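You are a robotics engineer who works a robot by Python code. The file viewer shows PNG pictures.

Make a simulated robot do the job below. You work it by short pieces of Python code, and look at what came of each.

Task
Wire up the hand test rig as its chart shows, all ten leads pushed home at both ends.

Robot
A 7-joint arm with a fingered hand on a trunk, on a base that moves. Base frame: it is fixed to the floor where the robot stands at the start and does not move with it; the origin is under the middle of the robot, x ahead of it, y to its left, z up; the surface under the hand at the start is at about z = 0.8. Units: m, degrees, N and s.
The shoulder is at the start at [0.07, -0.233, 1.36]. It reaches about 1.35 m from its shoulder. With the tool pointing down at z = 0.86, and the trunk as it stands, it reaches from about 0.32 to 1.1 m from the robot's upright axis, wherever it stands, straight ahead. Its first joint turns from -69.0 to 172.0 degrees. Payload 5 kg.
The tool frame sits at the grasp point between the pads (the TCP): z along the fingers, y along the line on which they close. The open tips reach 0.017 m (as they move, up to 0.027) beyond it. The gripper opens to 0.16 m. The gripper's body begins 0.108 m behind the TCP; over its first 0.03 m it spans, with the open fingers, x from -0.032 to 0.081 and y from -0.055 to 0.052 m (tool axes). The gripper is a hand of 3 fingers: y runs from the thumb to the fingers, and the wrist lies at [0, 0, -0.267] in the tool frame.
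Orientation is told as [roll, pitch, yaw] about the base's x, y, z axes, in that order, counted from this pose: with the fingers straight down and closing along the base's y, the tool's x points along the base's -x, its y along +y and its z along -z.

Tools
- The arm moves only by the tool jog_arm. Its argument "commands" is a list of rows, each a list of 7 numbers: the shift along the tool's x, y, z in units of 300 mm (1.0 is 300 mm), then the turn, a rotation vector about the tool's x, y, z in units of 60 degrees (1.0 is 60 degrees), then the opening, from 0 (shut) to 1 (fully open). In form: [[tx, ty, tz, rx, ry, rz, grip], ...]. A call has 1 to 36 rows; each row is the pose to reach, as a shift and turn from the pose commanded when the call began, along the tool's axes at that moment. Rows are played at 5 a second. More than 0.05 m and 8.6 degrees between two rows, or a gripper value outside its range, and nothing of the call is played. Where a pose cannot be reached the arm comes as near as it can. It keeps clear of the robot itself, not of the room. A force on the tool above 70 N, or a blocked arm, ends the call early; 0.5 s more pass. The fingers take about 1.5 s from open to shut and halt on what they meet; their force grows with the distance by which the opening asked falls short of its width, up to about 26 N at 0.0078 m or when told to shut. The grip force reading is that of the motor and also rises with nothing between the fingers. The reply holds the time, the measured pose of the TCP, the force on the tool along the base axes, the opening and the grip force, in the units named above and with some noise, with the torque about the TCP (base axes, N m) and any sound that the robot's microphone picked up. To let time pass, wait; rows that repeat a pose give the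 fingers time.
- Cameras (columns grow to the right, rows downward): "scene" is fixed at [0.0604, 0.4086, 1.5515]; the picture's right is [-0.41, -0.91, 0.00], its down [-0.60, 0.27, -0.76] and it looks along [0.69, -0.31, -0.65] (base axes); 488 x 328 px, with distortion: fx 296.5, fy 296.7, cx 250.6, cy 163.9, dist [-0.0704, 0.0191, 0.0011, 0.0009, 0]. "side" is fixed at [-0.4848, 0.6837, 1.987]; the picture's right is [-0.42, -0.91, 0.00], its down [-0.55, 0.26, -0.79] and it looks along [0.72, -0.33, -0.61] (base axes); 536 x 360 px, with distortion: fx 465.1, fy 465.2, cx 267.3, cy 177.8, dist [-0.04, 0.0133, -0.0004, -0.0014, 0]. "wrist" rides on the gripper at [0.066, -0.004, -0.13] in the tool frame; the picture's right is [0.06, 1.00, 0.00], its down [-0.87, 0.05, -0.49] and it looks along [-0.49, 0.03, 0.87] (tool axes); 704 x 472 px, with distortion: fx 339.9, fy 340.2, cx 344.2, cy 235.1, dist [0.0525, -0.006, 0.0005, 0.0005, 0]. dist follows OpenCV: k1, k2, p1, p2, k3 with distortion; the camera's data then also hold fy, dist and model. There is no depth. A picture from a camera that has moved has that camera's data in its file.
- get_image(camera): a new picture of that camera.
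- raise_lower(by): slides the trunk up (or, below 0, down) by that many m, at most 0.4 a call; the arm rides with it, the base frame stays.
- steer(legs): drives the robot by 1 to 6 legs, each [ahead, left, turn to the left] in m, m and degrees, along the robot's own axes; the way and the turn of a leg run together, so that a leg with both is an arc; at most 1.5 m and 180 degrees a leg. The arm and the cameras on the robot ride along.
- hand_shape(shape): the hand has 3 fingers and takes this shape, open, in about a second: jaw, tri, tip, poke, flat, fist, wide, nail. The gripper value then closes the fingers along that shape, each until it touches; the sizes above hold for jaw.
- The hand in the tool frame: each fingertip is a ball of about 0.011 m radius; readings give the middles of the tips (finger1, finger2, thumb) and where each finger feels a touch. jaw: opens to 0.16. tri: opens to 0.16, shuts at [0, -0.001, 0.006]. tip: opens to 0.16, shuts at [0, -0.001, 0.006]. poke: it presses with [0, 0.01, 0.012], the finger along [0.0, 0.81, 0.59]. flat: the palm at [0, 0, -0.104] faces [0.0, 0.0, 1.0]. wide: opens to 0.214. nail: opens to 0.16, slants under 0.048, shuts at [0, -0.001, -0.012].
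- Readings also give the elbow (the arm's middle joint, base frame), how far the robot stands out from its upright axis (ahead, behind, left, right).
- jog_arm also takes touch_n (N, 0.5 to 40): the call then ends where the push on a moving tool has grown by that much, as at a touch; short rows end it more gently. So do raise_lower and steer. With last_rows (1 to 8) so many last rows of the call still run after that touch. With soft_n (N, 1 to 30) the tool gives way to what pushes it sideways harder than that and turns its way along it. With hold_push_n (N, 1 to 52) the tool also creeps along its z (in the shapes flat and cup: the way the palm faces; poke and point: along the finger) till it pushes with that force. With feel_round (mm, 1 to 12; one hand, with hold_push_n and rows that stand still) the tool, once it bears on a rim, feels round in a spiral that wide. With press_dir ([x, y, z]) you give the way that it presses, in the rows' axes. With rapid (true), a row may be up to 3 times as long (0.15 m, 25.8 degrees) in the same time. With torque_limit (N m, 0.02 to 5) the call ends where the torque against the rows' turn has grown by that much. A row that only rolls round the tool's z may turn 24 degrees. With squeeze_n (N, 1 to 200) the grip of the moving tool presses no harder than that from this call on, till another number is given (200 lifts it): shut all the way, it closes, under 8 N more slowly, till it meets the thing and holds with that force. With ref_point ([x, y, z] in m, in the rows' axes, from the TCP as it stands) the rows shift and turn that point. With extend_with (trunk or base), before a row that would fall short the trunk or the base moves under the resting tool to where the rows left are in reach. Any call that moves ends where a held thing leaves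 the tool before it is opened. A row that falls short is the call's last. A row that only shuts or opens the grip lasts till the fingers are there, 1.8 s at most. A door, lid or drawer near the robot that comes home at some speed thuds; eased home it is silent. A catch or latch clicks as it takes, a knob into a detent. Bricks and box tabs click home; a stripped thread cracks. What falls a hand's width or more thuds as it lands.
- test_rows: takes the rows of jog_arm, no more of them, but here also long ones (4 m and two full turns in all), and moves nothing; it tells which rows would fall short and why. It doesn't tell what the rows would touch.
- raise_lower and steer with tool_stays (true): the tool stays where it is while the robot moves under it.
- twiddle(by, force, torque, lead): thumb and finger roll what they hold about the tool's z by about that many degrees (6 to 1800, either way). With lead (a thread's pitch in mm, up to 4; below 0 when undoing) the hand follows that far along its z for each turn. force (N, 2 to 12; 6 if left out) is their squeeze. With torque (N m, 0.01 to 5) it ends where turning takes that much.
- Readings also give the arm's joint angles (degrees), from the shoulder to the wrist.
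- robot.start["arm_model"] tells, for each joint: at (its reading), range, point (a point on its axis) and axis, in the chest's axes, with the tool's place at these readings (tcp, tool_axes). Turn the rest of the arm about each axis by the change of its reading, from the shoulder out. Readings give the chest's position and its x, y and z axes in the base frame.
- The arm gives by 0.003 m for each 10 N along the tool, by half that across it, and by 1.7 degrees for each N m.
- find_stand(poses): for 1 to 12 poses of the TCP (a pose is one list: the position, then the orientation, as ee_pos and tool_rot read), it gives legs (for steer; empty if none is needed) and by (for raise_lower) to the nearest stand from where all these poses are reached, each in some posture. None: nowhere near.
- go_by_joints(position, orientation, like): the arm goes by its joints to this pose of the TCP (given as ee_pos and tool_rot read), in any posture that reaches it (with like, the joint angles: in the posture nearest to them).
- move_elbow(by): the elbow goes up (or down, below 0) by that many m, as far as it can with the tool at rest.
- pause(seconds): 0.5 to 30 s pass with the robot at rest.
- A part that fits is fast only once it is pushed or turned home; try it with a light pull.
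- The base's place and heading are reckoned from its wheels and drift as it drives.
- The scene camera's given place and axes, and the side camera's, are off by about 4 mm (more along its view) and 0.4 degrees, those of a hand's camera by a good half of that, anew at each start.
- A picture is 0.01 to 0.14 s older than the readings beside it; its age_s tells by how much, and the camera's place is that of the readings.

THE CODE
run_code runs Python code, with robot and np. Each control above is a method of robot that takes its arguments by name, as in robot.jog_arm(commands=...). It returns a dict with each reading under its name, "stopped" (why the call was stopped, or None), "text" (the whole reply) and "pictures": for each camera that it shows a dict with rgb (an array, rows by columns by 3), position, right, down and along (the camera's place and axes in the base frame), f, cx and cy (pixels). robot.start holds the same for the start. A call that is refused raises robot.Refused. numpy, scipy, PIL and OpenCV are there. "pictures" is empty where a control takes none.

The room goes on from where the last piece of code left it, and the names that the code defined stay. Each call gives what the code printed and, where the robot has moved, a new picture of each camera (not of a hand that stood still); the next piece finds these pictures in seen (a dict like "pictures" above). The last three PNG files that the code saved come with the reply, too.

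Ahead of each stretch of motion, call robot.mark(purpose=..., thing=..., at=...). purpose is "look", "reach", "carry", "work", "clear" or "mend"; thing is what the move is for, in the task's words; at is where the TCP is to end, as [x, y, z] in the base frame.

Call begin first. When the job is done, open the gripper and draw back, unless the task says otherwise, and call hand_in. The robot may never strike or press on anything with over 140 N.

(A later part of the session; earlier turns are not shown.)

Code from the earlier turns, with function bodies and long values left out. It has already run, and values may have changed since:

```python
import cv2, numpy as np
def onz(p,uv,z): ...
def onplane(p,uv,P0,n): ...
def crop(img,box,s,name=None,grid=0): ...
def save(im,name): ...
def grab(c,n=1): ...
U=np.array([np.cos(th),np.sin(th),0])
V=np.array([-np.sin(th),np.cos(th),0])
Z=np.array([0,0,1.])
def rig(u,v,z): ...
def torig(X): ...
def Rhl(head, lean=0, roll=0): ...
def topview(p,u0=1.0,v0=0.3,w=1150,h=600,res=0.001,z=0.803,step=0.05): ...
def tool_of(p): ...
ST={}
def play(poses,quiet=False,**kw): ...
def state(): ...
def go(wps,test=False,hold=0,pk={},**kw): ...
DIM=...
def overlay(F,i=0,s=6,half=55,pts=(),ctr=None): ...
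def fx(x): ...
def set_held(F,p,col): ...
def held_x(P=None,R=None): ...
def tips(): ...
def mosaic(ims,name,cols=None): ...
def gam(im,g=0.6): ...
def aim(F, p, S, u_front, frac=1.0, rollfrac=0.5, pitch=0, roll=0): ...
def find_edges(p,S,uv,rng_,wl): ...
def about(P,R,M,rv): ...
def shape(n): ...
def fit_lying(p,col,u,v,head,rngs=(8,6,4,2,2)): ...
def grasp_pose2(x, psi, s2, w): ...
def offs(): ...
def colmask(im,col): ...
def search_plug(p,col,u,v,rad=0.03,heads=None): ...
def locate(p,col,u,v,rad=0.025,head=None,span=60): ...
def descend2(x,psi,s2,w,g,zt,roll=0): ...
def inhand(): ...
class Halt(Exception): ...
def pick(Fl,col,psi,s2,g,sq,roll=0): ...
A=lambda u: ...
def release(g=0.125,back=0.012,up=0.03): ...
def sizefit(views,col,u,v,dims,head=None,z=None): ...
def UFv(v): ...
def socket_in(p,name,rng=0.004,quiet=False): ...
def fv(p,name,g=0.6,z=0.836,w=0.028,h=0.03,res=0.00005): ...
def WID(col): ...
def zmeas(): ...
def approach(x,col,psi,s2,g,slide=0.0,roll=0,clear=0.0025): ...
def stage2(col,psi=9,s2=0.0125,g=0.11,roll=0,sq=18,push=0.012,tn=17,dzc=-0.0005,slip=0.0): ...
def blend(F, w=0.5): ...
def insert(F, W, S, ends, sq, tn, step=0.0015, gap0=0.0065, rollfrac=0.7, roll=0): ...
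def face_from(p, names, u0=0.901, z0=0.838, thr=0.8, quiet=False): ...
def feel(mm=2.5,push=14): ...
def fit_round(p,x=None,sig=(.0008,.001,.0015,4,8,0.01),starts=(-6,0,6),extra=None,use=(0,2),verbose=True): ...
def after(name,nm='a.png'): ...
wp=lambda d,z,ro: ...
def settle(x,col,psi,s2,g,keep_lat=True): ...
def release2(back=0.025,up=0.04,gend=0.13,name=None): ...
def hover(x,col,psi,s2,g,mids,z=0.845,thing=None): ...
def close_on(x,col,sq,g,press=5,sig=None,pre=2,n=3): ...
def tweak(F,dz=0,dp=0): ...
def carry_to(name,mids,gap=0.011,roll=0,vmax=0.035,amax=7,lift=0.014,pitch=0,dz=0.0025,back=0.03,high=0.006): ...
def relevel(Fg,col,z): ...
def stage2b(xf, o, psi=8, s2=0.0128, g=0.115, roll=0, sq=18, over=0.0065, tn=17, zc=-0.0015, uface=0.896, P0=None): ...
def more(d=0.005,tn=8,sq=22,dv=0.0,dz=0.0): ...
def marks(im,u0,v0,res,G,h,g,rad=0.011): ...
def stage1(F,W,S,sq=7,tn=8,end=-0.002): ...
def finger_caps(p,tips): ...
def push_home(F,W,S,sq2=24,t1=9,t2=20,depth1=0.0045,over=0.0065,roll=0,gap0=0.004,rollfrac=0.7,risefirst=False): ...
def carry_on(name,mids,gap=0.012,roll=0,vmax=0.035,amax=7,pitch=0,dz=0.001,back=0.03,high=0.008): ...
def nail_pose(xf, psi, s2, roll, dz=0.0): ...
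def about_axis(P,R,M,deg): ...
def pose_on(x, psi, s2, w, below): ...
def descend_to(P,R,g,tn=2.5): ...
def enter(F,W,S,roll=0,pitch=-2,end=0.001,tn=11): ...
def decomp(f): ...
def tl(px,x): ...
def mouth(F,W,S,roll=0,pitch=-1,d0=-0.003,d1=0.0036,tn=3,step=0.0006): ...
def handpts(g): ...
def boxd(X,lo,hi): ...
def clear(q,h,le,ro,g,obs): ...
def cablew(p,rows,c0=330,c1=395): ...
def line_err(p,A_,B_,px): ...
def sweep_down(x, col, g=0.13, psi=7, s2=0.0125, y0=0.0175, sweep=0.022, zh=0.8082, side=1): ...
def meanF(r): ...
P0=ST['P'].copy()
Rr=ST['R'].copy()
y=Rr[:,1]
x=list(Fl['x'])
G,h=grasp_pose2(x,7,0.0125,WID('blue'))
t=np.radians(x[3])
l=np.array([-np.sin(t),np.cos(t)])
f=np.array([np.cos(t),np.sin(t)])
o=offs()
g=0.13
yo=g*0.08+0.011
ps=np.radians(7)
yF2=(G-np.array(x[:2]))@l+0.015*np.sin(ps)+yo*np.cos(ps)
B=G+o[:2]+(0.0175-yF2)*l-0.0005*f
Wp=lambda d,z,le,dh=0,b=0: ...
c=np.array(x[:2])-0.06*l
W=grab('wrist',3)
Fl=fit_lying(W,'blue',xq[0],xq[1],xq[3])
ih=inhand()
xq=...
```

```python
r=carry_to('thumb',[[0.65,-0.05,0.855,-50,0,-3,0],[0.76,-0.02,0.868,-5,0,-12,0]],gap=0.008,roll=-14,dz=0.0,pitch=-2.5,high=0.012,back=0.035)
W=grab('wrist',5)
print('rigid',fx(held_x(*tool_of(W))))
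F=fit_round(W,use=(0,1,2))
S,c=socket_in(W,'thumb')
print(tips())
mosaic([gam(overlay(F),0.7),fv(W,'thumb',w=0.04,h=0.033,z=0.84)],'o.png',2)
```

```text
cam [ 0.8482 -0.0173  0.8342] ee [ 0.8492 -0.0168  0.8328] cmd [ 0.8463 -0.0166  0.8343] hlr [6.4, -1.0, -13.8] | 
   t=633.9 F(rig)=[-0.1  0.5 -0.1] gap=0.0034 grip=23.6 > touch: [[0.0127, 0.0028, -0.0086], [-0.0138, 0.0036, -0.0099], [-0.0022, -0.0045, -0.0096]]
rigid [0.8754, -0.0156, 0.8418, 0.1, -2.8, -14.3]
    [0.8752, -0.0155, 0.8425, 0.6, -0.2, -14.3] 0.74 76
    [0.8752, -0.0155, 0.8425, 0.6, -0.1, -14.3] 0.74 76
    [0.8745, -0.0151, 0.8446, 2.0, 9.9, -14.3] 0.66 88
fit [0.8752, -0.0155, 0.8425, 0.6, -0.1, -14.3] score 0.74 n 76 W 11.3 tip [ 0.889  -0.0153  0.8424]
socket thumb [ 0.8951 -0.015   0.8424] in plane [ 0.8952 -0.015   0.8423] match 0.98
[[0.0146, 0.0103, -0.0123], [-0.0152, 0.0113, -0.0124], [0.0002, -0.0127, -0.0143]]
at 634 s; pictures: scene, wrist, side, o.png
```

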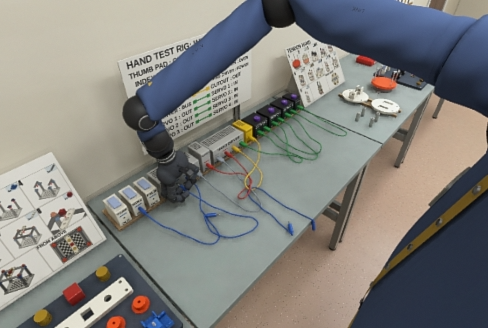

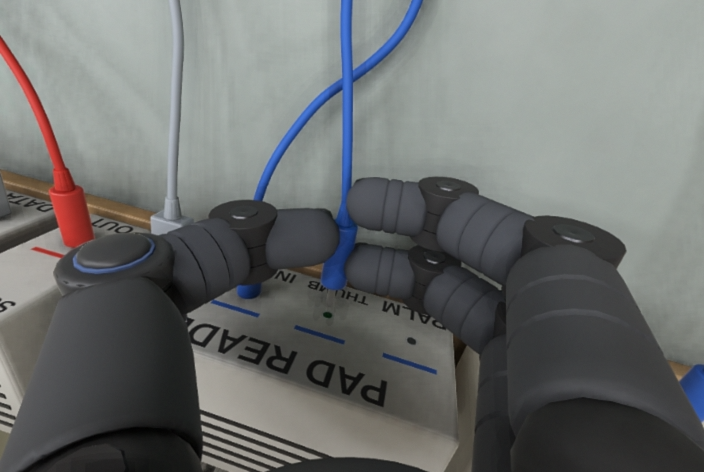

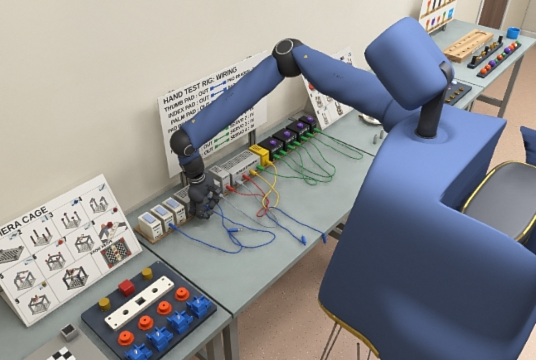

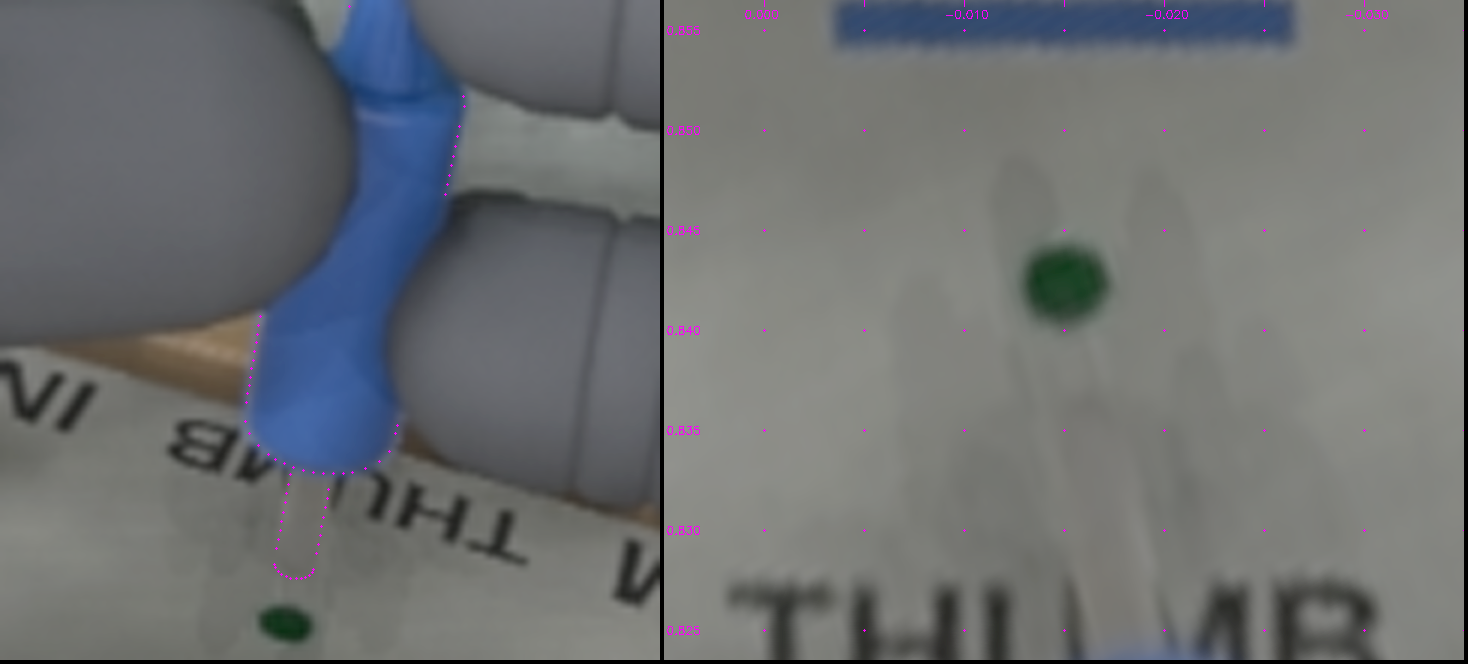

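```python
def push_blue(F,W,S,roll,name):
    nL=DIM['blue']['nL']; set_held(F,W,'blue')
    Pe,Re=aim(F,W,S,S[0],rollfrac=0.7,roll=roll); ST['home']=(Pe,Re)
    robot.mark(purpose='work',thing='push the blue plug home (%s)'%name,at=[float(a) for a in Pe])
    u0=F['x'][0]-S[0]
    us=[u for u in (-nL-0.006,-nL-0.004) if u>u0]+list(np.arange(-nL-0.0025,-0.0025+1e-6,0.001))
    us=us+[us[-1]]*2
    r=play([(Pe+u*U,Re,0.0) for u in us],touch_n=9)
    Fm=meanF(r); print('force',np.round(Fm,1))
    if r['stopped']: return r
    d=np.clip(Fm[1]*0.0005,-0.0012,0.0012)*V+np.clip(Fm[2]*0.0006,-0.002,0.002)*Z
    P0=ST['P'].copy()
    r=play([(P0+u*U+d*min(1,u/0.002),Re,0.0) for u in np.arange(0.001,0.0101,0.001)],touch_n=17)
    ST['snap']='snap' in r['text']; print('snap',ST['snap'])
    return r
S=np.array([0.8952,-0.015,0.8423])
r=push_blue(F,W,S,-14,'thumb')
Wn=after('thumb'); print(tips())
Sc=grab('scene',8)
save(gam(topview(Sc,0.95,0.2,1100,1000,0.0005,0.807,0.05),0.8),'t.png')
```

```text
cam [ 0.8629 -0.0169  0.8323] ee [ 0.8645 -0.0165  0.8316] cmd [ 0.863  -0.0158  0.834 ] hlr [5.9, -0.4, -13.4] | 
   t=637.6 F(rig)=[-2.9 -1.1  0.2] gap=0.002 grip=24.0 > mean force: [-2.47, -2.25, 0.18] > touch: [[0.0119, 0.0033, -0.0074], [-0.014, 0.0037, -0.0077], [-0.0031, -0.006, -0.0081]]
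force [-3.2 -1.1  0.2]
cam [ 0.8708 -0.016   0.8324] ee [ 0.8717 -0.0167  0.8327] cmd [ 0.873  -0.0164  0.8341] hlr [5.7, -0.6, -13.5] | 
   t=639.8 F(rig)=[-11.1  -0.1   1.6] gap=0.0019 grip=23.9 > touch: [[0.012, 0.0026, -0.0059], [-0.0143, 0.0038, -0.007], [-0.0028, -0.0057, -0.007]] > heard: snap
snap True
[[0.0146, 0.0103, -0.0123], [-0.0152, 0.0113, -0.0124], [0.0011, -0.0134, -0.014]]
at 640 s; pictures: scene, wrist, side, a.png, t.png
```

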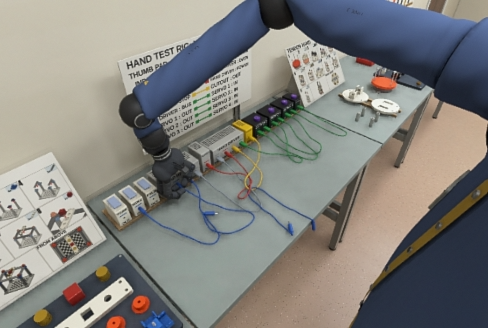

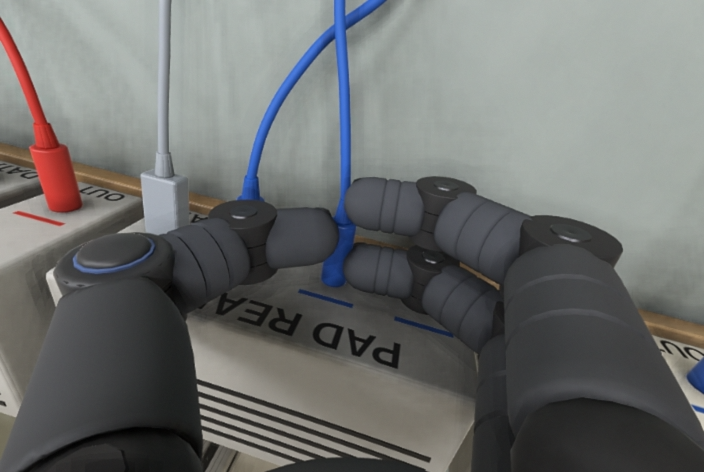

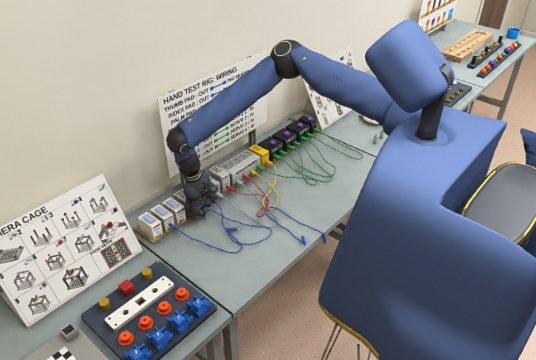

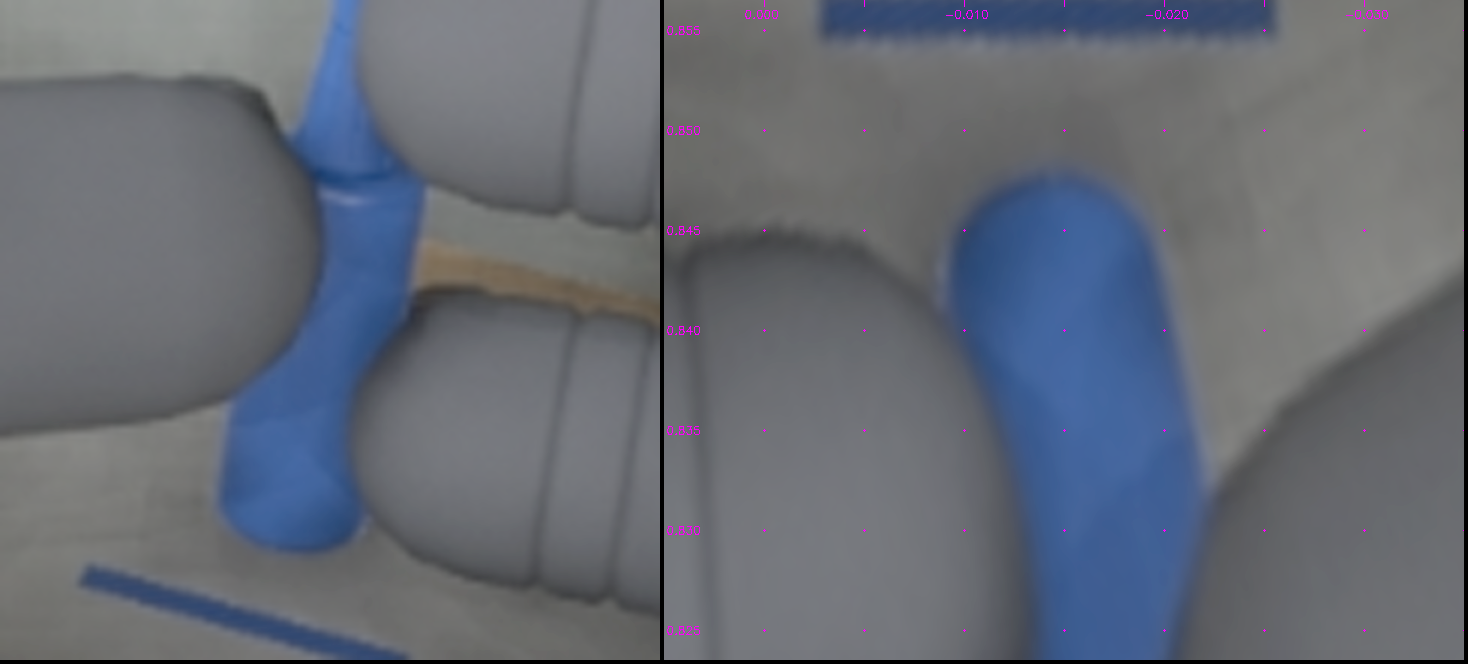

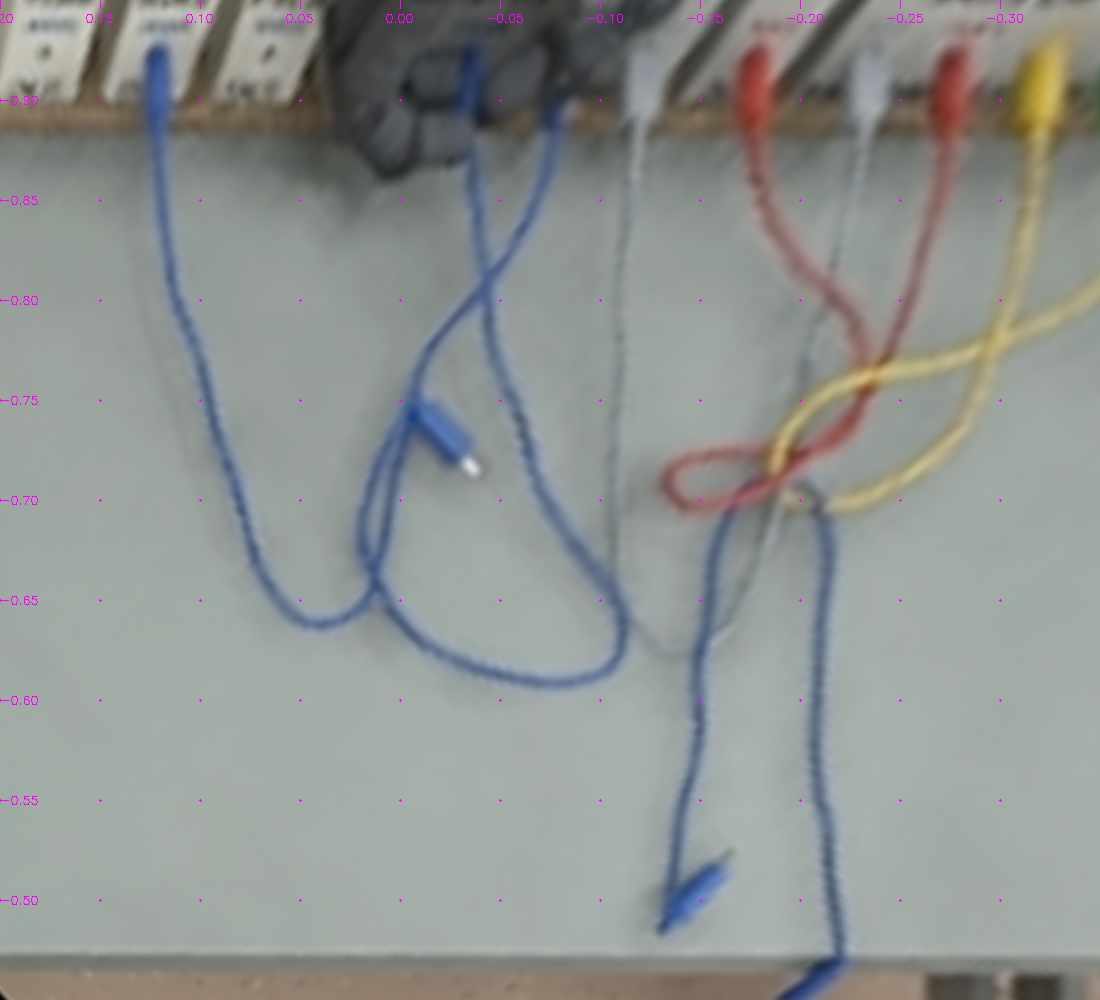

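```python
release2(name='thumb',gend=0.13)
robot.mark(purpose='reach',thing='slack of the thumb lead, to draw its plug off the index lead',at=[float(a) for a in rig(0.624,-0.025,0.80)])
r=go([[0.74,-0.02,0.88,25,0,-5,0.14],[0.65,-0.025,0.87,54,0,0,0.14],[0.625,-0.025,0.84,58,0,0,0.14]],pk=dict(vmax=0.035))
W=grab('wrist',4)
im=topview(W,0.78,0.08,900,900,0.00025,0.803,0.02)
marks(im,0.78,0.08,0.00025,np.array([0.625,-0.025]),58,0.14)
save(gam(im,0.8),'t.png')
```

```text
cam [ 0.8466 -0.0162  0.8734] ee [ 0.8461 -0.0157  0.8709] cmd [ 0.8447 -0.0164  0.8741] hlr [5.9, -0.4, -13.3] | 
   t=641.7 F(rig)=[0.2 0.  0.8] gap=0.0201 grip=0.1 
cam [ 0.626  -0.0269  0.8385] ee [ 0.6265 -0.0255  0.8377] cmd [ 0.625 -0.025  0.84 ] hlr [58.2, -0.1, -0.0] | 
   t=644.1 F(rig)=[-0.4  0.4  0. ] gap=0.0201 grip=0.1
at 644 s; pictures: scene, wrist, side, t.png
```

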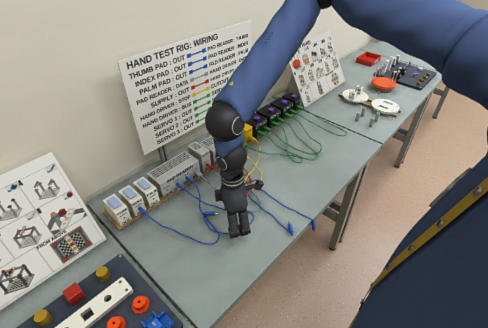

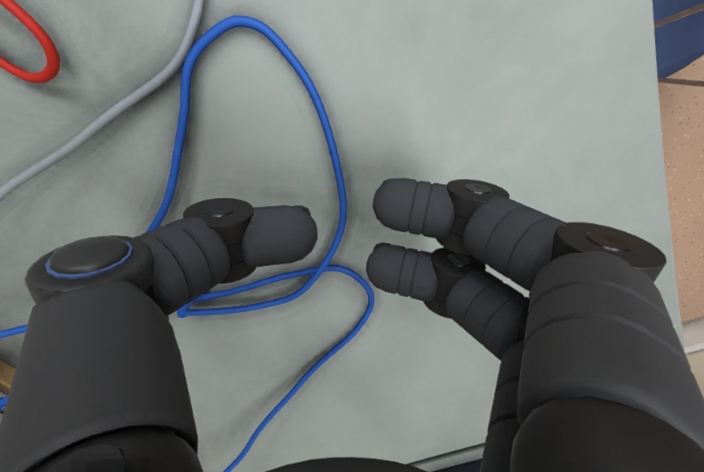

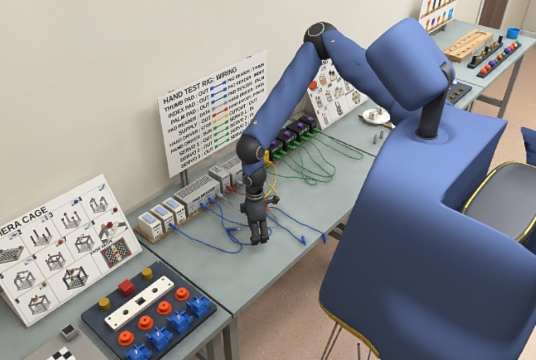

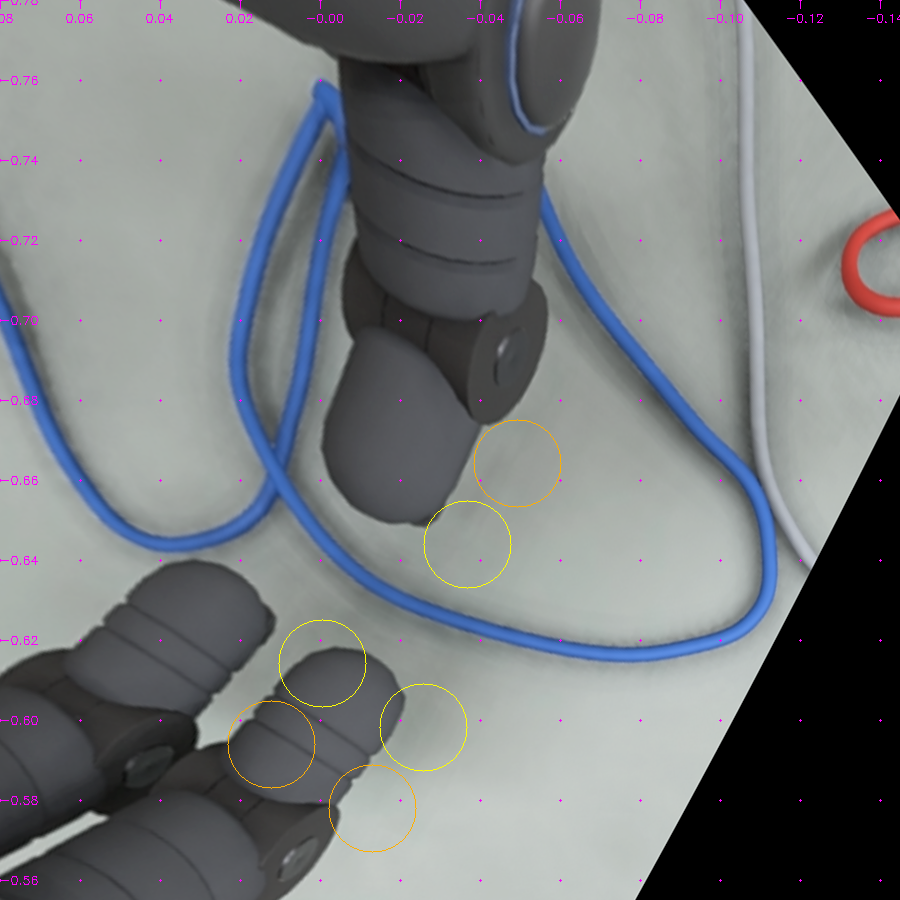

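```python
o=offs(); G=np.array([0.6285,-0.023])+o[:2]
go([[G[0],G[1],0.808+o[2],62,0,0,0.14]],pk=dict(vmax=0.012,ease=(0,1)),quiet=True)
r=go([[G[0],G[1],0.797+o[2],62,0,0,0.14]],pk=dict(vmax=0.004,ease=(0,0)),touch_n=2.5)
r=play([(ST['P'],ST['R'],0.14)]*1+[(ST['P'],ST['R'],0.0)]*3,squeeze_n=10,hold_push_n=3)
robot.mark(purpose='work',thing='draw the thumb lead until its plug lies in the clear',at=[float(a) for a in rig(0.555,-0.155,0.82)])
s=state()
r=go([[s[0]-0.006,s[1]-0.004,0.815,64,0,0,0],[0.585,-0.07,0.828,85,0,0,0],[0.555,-0.15,0.826,110,0,0,0]],pk=dict(vmax=0.006,ease=(1,1)),touch_n=3.5)
Sc=grab('scene',8)
save(gam(topview(Sc,0.95,0.2,1100,1000,0.0005,0.807,0.05),0.8),'t.png')
```

```text
cam [ 0.628  -0.022   0.7985] ee [ 0.6301 -0.0221  0.7979] cmd [ 0.628  -0.022   0.7985] hlr [62.0, -0.3, 0.1] | stopped in row 3: the force on the tool changed by as much as was aske
   t=646.6 F(rig)=[-0.2  0.5  2. ] gap=0.0219 grip=0.0 > touch: [-, [-0.0151, 0.0214, -0.0019], [-0.0003, -0.0225, -0.0021]]
cam [ 0.6281 -0.0216  0.7989] ee [ 0.6288 -0.0223  0.7998] cmd [ 0.6286 -0.0222  0.8   ] hlr [62.1, -0.2, -0.1] | 
   t=648.4 F(rig)=[ 0.1 -0.5  6.1] gap=0.0 grip=3.6 > mean force: [-0.17, -0.06, 3.04] > touch: [[0.0154, 0.0058, -0.0013], [-0.0151, 0.006, -0.0016], [0.0004, -0.0098, -0.0011]]
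cam [ 0.5554 -0.15    0.8234] ee [ 0.5558 -0.1494  0.8224] cmd [ 0.555 -0.15   0.826] hlr [109.8, 0.1, -0.2] | 
   t=655.7 F(rig)=[0.2 0.8 0.7] gap=0.0 grip=10.6
at 656 s; pictures: scene, wrist, side, t.png
```

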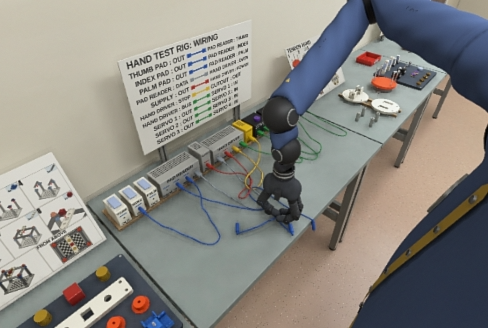

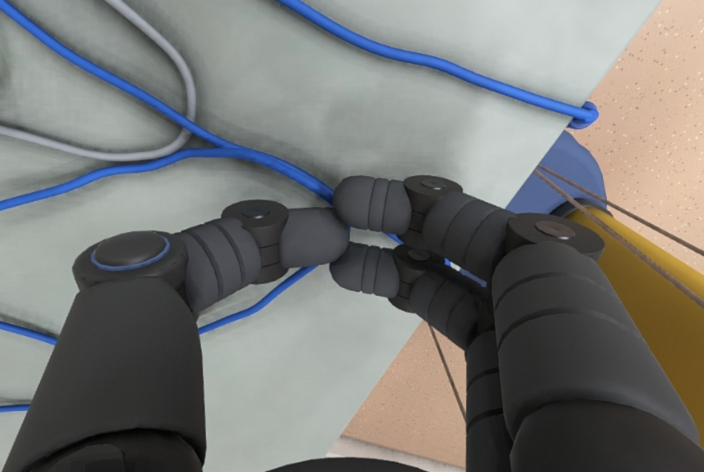

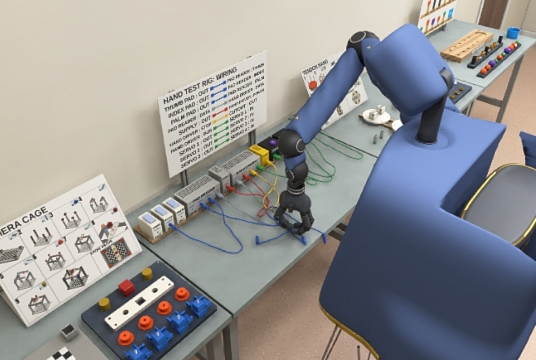

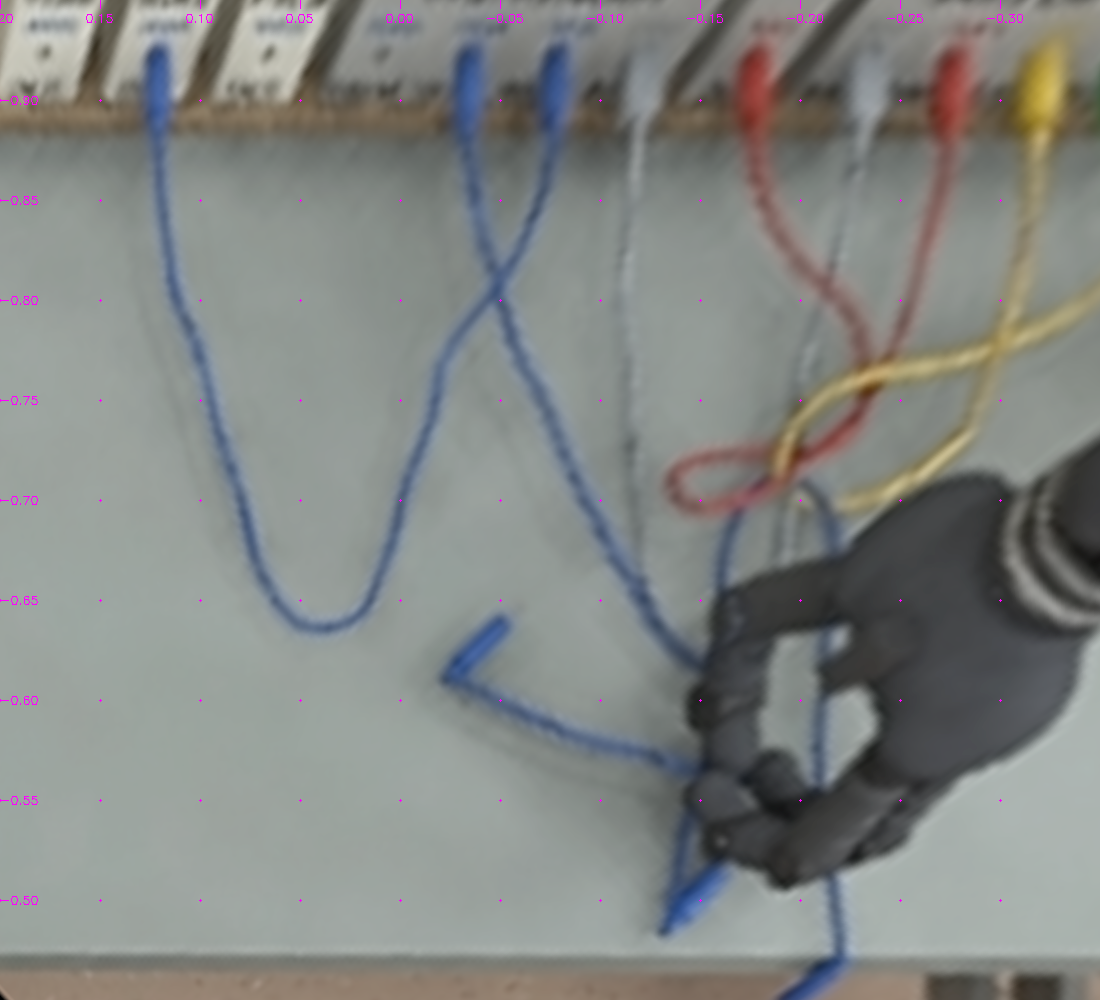

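```python
r=go([[0.56,-0.184,0.812,112,0,0,0]],pk=dict(vmax=0.006,ease=(0,1)),touch_n=3.5)
robot.mark(purpose='clear',thing='slack of the thumb lead',at=[float(a) for a in rig(0.575,-0.17,0.85)])
P0=ST['P'].copy(); Rr=ST['R'].copy(); y=Rr[:,1]
r=play([(P0,Rr,0.1),(P0-0.002*y,Rr,0.2),(P0-0.005*y+0.003*Z,Rr,0.25),(P0-0.008*y+0.018*Z,Rr,0.25)],quiet=True)
Sc=grab('scene',6)
b=search_plug(Sc,'blue',0.637,-0.045,0.025); print(np.round(b,3))
save(gam(topview(Sc,0.80,0.1,800,800,0.0005,0.807,0.05),0.8),'t.png')
```

```text
cam [ 0.5602 -0.1838  0.8098] ee [ 0.5599 -0.1842  0.809 ] cmd [ 0.56  -0.184  0.812] hlr [111.8, -0.0, -0.2] | 
   t=658.0 F(rig)=[1.  1.1 0. ] gap=0.0 grip=9.8 
[ 1.045e+00  6.070e-01 -2.500e-02  1.380e+02]
at 661 s; pictures: scene, wrist, side, t.png
```

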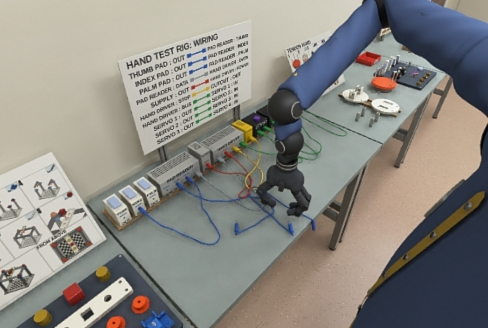

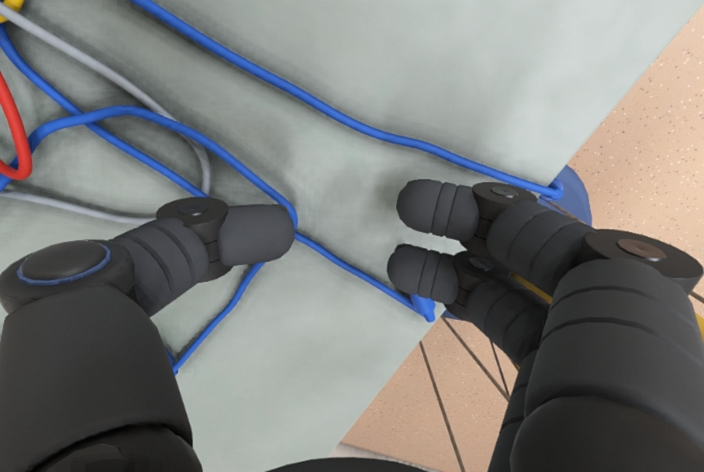

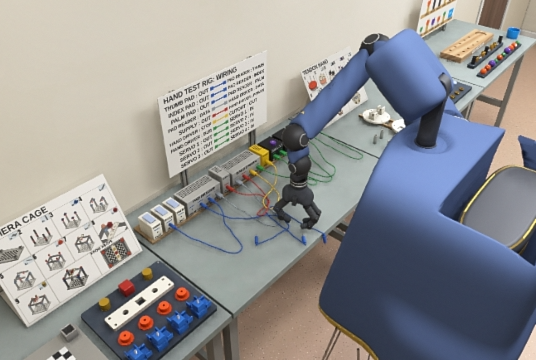

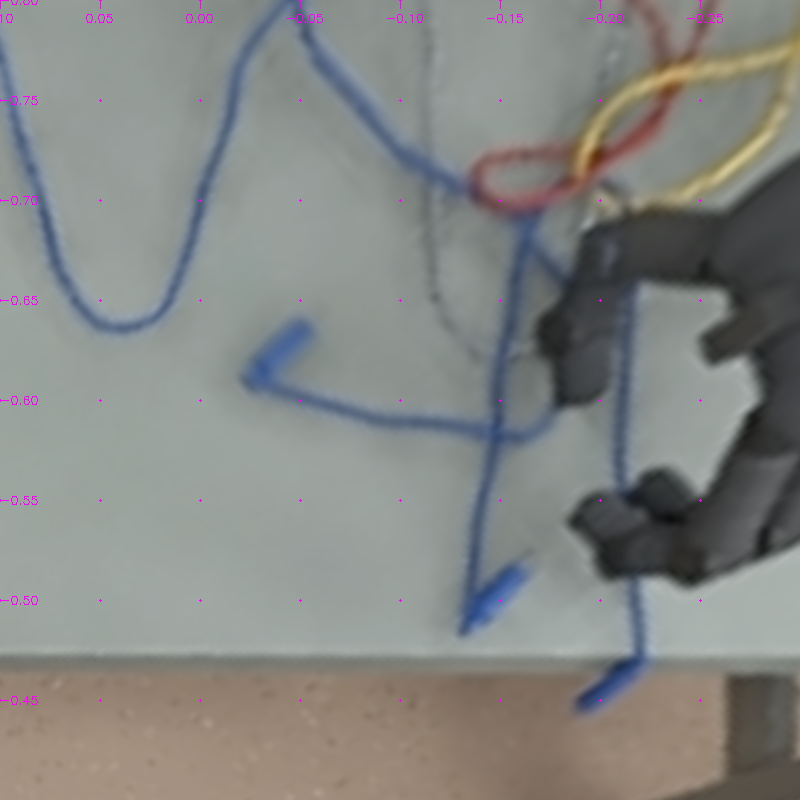

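```python
xP=[0.641,-0.052,0.807,-42,0,0]
W=hover(xP,'blue',7,0.0,0.13,[[0.585,-0.15,0.86,95,0,0,0.2],[0.62,-0.06,0.865,-15,0,0,0.13]],thing='blue lead plug (thumb pad)')
Fl=locate(W,'blue',xP[0],xP[1],0.012,-42,25)
im=topview(W,0.72,0.06,800,700,0.00025,0.805,0.02)
x=Fl['x']; G,h=grasp_pose2(x,7,-0.001,WID('blue')); marks(im,0.72,0.06,0.00025,G,h,0.13)
save(gam(im,0.8),'t.png')
```

```text
cam [ 0.6303 -0.0435  0.8438] ee [ 0.6318 -0.043   0.8435] cmd [ 0.6307 -0.0438  0.8468] hlr [-35.0, -0.1, 0.1] | 
   t=668.1 F(rig)=[-0.3 -0.3  0.2] gap=0.0208 grip=0.0 
search [ 6.04e-01  6.55e-01 -4.60e-02 -5.20e+01]
lying [0.6544, -0.0389, 0.8064, -45.8, -0.1, -0.0] score 0.63 n 99
at 668 s; pictures: scene, wrist, side, t.png
```

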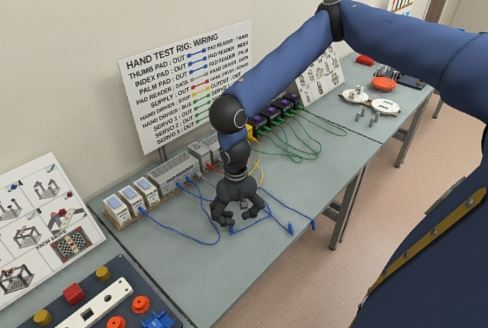

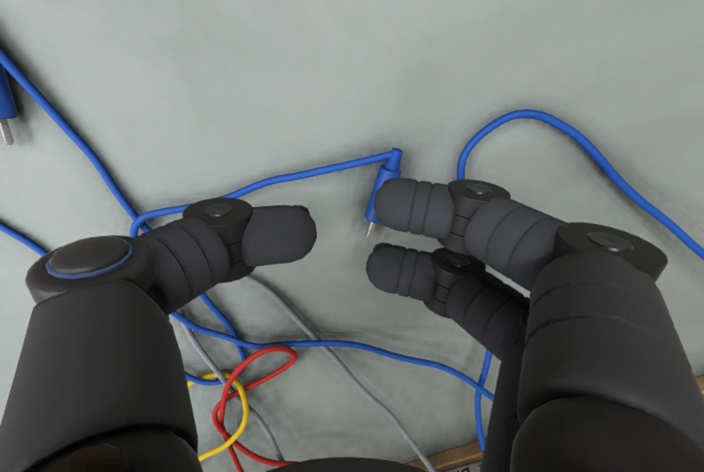

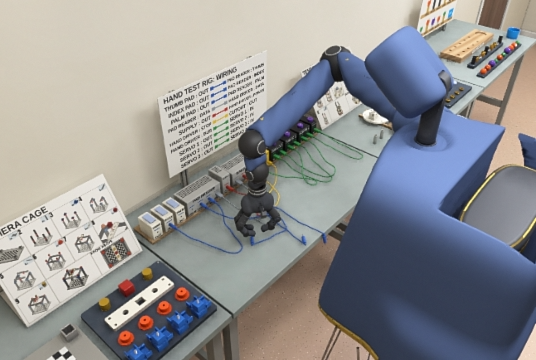

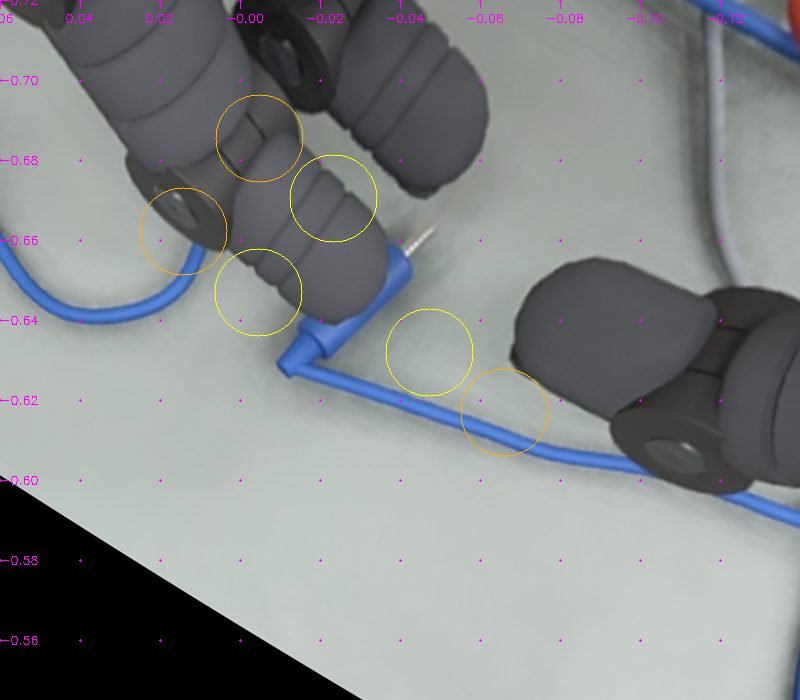

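```python
x=list(Fl['x']); x[4]=0
G,h=grasp_pose2(x,5,-0.001,WID('blue'))
o=offs(); o[:2]=(torig(ST['P'])-torig(tool_of(W)[0]))[:2]; Gc=G+o[:2]
robot.mark(purpose='reach',thing='blue lead plug (thumb pad)',at=[float(a) for a in rig(G[0],G[1],0.80)])
go([[Gc[0],Gc[1],0.818+o[2],h,0,0,0.115]],pk=dict(vmax=0.012,ease=(0,1)),quiet=True)
r=go([[Gc[0],Gc[1],0.8015+o[2],h,0,0,0.115]],pk=dict(vmax=0.005,ease=(0,0)),touch_n=2.5)
r=play([(ST['P'],ST['R'],0.0)]*3,squeeze_n=8); print(tips())
G2,h2=grasp_pose2([0.620,0.008,0,25,0,0],5,-0.001,WID('blue')); G2=G2+o[:2]; s=state()
robot.mark(purpose='mend',thing='turn the blue plug away from its folded cable',at=[float(a) for a in rig(G2[0],G2[1],0.80)])
r=go([[(s[0]+G2[0])/2-0.006,(s[1]+G2[1])/2-0.008,s[2]+0.002,(h+h2)/2,0,0,0],[G2[0],G2[1],s[2],h2,0,0,0]],pk=dict(vmax=0.012,ease=(1,1)))
G3,h3=grasp_pose2([0.620,0.008,0,25,0,0],7,0.0125,WID('blue')); G3=G3+o[:2]
r=play([(ST['P'],ST['R'],0.08),(ST['P'],ST['R'],0.125)]+[(rig(*(G2+(G3-G2)*k),s[2]),Rhl(h2+(h3-h2)*k,0,0),0.125) for k in (0.35,0.7,1)])
ST['h']=h3
W=grab('wrist',4)
Fl=locate(W,'blue',0.620,0.008,0.012,22,25); set_held(Fl,W,'blue'); print(inhand())
```

```text
cam [ 0.6456 -0.0308  0.8026] ee [ 0.6469 -0.0305  0.8018] cmd [ 0.6455 -0.0304  0.8046] hlr [-40.6, -0.1, 0.1] | 
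   t=670.4 F(rig)=[0.6 0.2 0.3] gap=0.0188 grip=0.0 
cam [ 0.645  -0.0295  0.8023] ee [ 0.645  -0.0288  0.8021] cmd [ 0.6455 -0.0304  0.8046] hlr [-40.5, -0.3, 0.2] | 
   t=671.9 F(rig)=[-0.5  0.4  1.1] gap=0.0045 grip=8.1 > mean force: [0.01, 0.06, 0.42] > touch: [[0.0139, 0.0034, -0.0052], [-0.0113, 0.006, -0.0039], [0.0024, -0.0056, -0.0054]]
[[0.0152, 0.0114, -0.0121], [-0.0151, 0.0131, -0.0121], [-0.0002, -0.0155, -0.0134]]
cam [0.6087 0.0014 0.8029] ee [0.6092 0.0018 0.8024] cmd [0.6091 0.0019 0.8046] hlr [30.0, -0.1, 0.0] | 
   t=674.3 F(rig)=[-0.5  0.6 -0.7] gap=0.0043 grip=8.0 > touch: [[0.0144, 0.0034, -0.0057], [-0.0106, 0.0043, -0.0042], [0.0025, -0.0054, -0.0054]]
cam [ 0.5969 -0.005   0.8017] ee [ 0.5982 -0.0044  0.8017] cmd [ 0.5974 -0.0038  0.8046] hlr [31.8, -0.2, 0.1] | 
   t=676.4 F(rig)=[-0.1 -0.7 -0.2] gap=0.0183 grip=0.0 
search [1.213e+00 6.210e-01 7.000e-03 3.200e+01]
lying [0.619, 0.0057, 0.8062, 30.6, -1.0, 0.0] score 0.79 n 150
[[-39.9, 21.6, 6.4], [-10.2, 22.1, 7.5], [-24.1, -19.9, 8.6]]
at 676 s; pictures: scene, wrist, side
```

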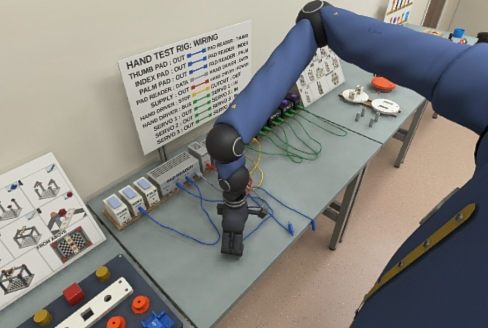

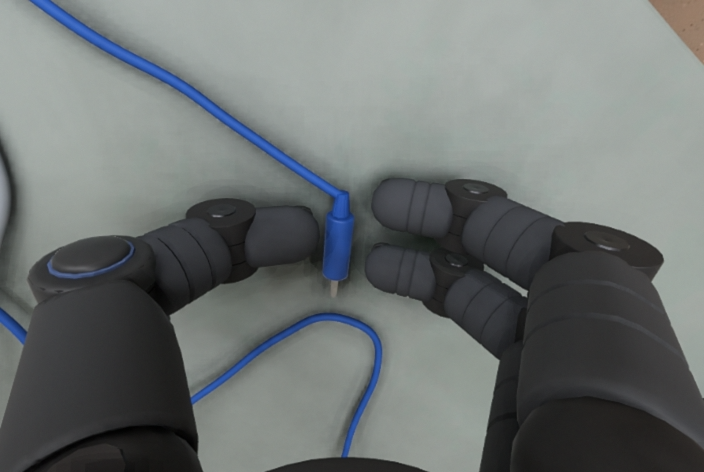

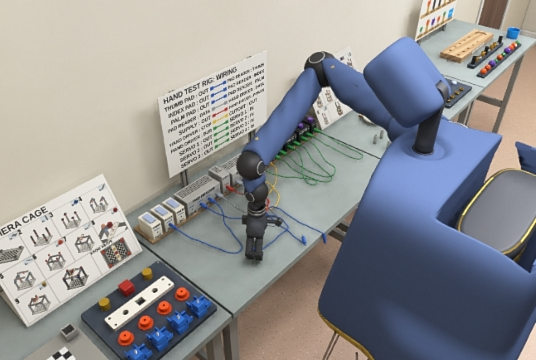

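```python
xq=list(Fl['x']); xq[4]=0
robot.mark(purpose='reach',thing='blue lead plug (thumb pad)',at=[float(a) for a in rig(0.597,-0.006,0.80)])
settle(xq,'blue',6.5,0.0120,0.125,keep_lat=False)
W=grab('wrist',3)
Fl=fit_lying(W,'blue',xq[0],xq[1],xq[3]); set_held(Fl,W,'blue'); ih=inhand(); print(ih)
if -14.2<ih[1][0]<-11.4 and abs(Fl['x'][3]-xq[3])<8:
    xq=list(Fl['x']); xq[4]=0
    Fg=close_on(xq,'blue',24,0.125,pre=1,n=4)
    print(tips()); save(overlay(Fg),'o.png')
```

```text
cam [ 0.5989 -0.0064  0.7986] ee [ 0.5981 -0.0069  0.7987] cmd [ 0.5989 -0.0064  0.7986] hlr [36.9, -0.2, 0.0] | stopped in row 4: the force on the tool changed by as much as was aske
   t=677.8 F(rig)=[-0.1 -0.6  0.7] gap=0.0187 grip=0.1 > touch: [-, [-0.0148, 0.0201, 0.0], [0.0001, -0.0216, -0.0008]]
lying [0.6202, 0.0074, 0.8062, 30.6, -0.8, -0.1] score 0.80 n 155
[[-42.5, 17.2, 3.4], [-13.0, 20.2, 4.4], [-23.1, -22.8, 5.6]]
cam [ 0.5968 -0.0069  0.7972] ee [ 0.5997 -0.0069  0.7957] cmd [ 0.5968 -0.0069  0.7972] hlr [36.9, -0.2, -0.0] | 
   t=679.5 F(rig)=[-0.  -0.8  4.5] gap=0.0046 grip=23.5 > mean force: [-0.34, 0.02, 3.31] > touch: [[0.0142, 0.0039, -0.0088], [-0.0149, 0.0045, -0.0102], [-0.0015, -0.005, -0.0109]]
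grasped [0.6189, 0.0066, 0.8055, 31.6, -2.5, -0.1] score 0.76 [[-41.6, 9.0, 3.1], [-12.1, 13.6, 4.0], [-24.7, -13.2, 5.4]]
[[0.0147, 0.0103, -0.0132], [-0.0151, 0.0121, -0.0128], [-0.0002, -0.0134, -0.0148]]
at 680 s; pictures: scene, wrist, side, o.png
```

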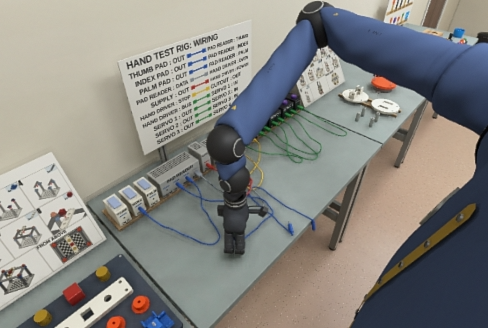

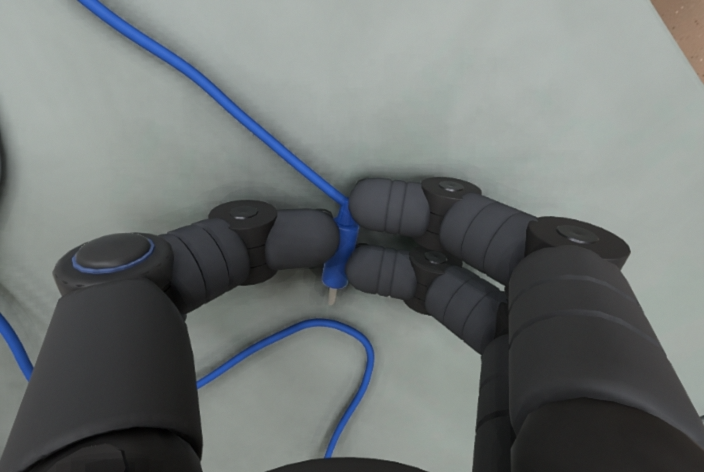

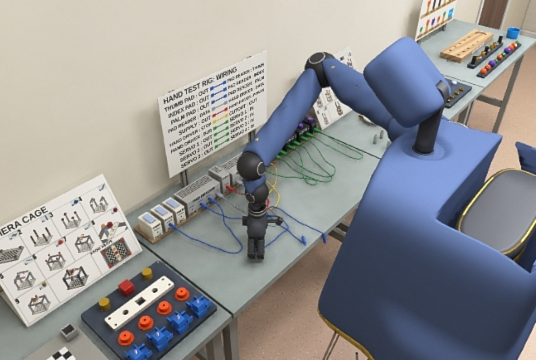

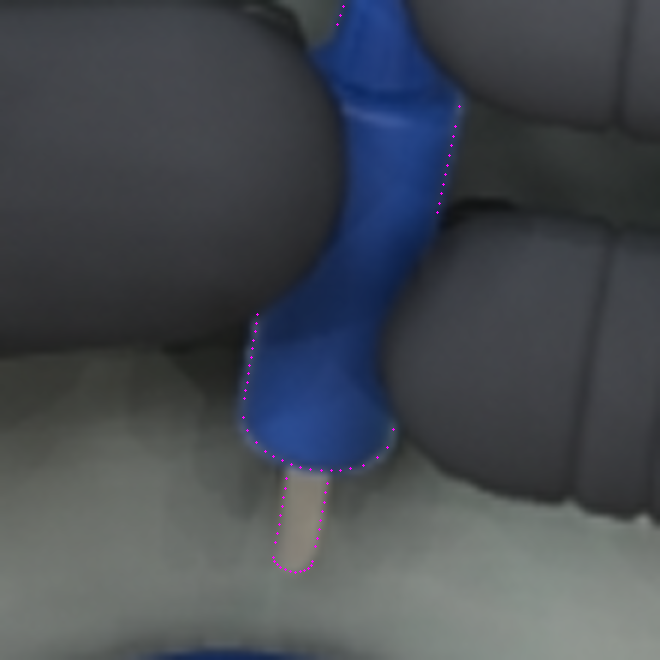

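```python
Sc=grab('scene',6)
save(crop(Sc['rgb'],(0,130,180,310),6,grid=10),'s.png')
a=torig(onz(Sc,np.array([106.,238.]),0.8008)); print(a)
b=torig(onplane(Sc,np.array([52.,153.]),rig(0.9,a[1],0.8),V)); print(b)
```

```text
[0.89789607 0.25665493 0.8008    ]
[1.03807862 0.25665493 1.05835116]
at 680 s; pictures: s.png
```

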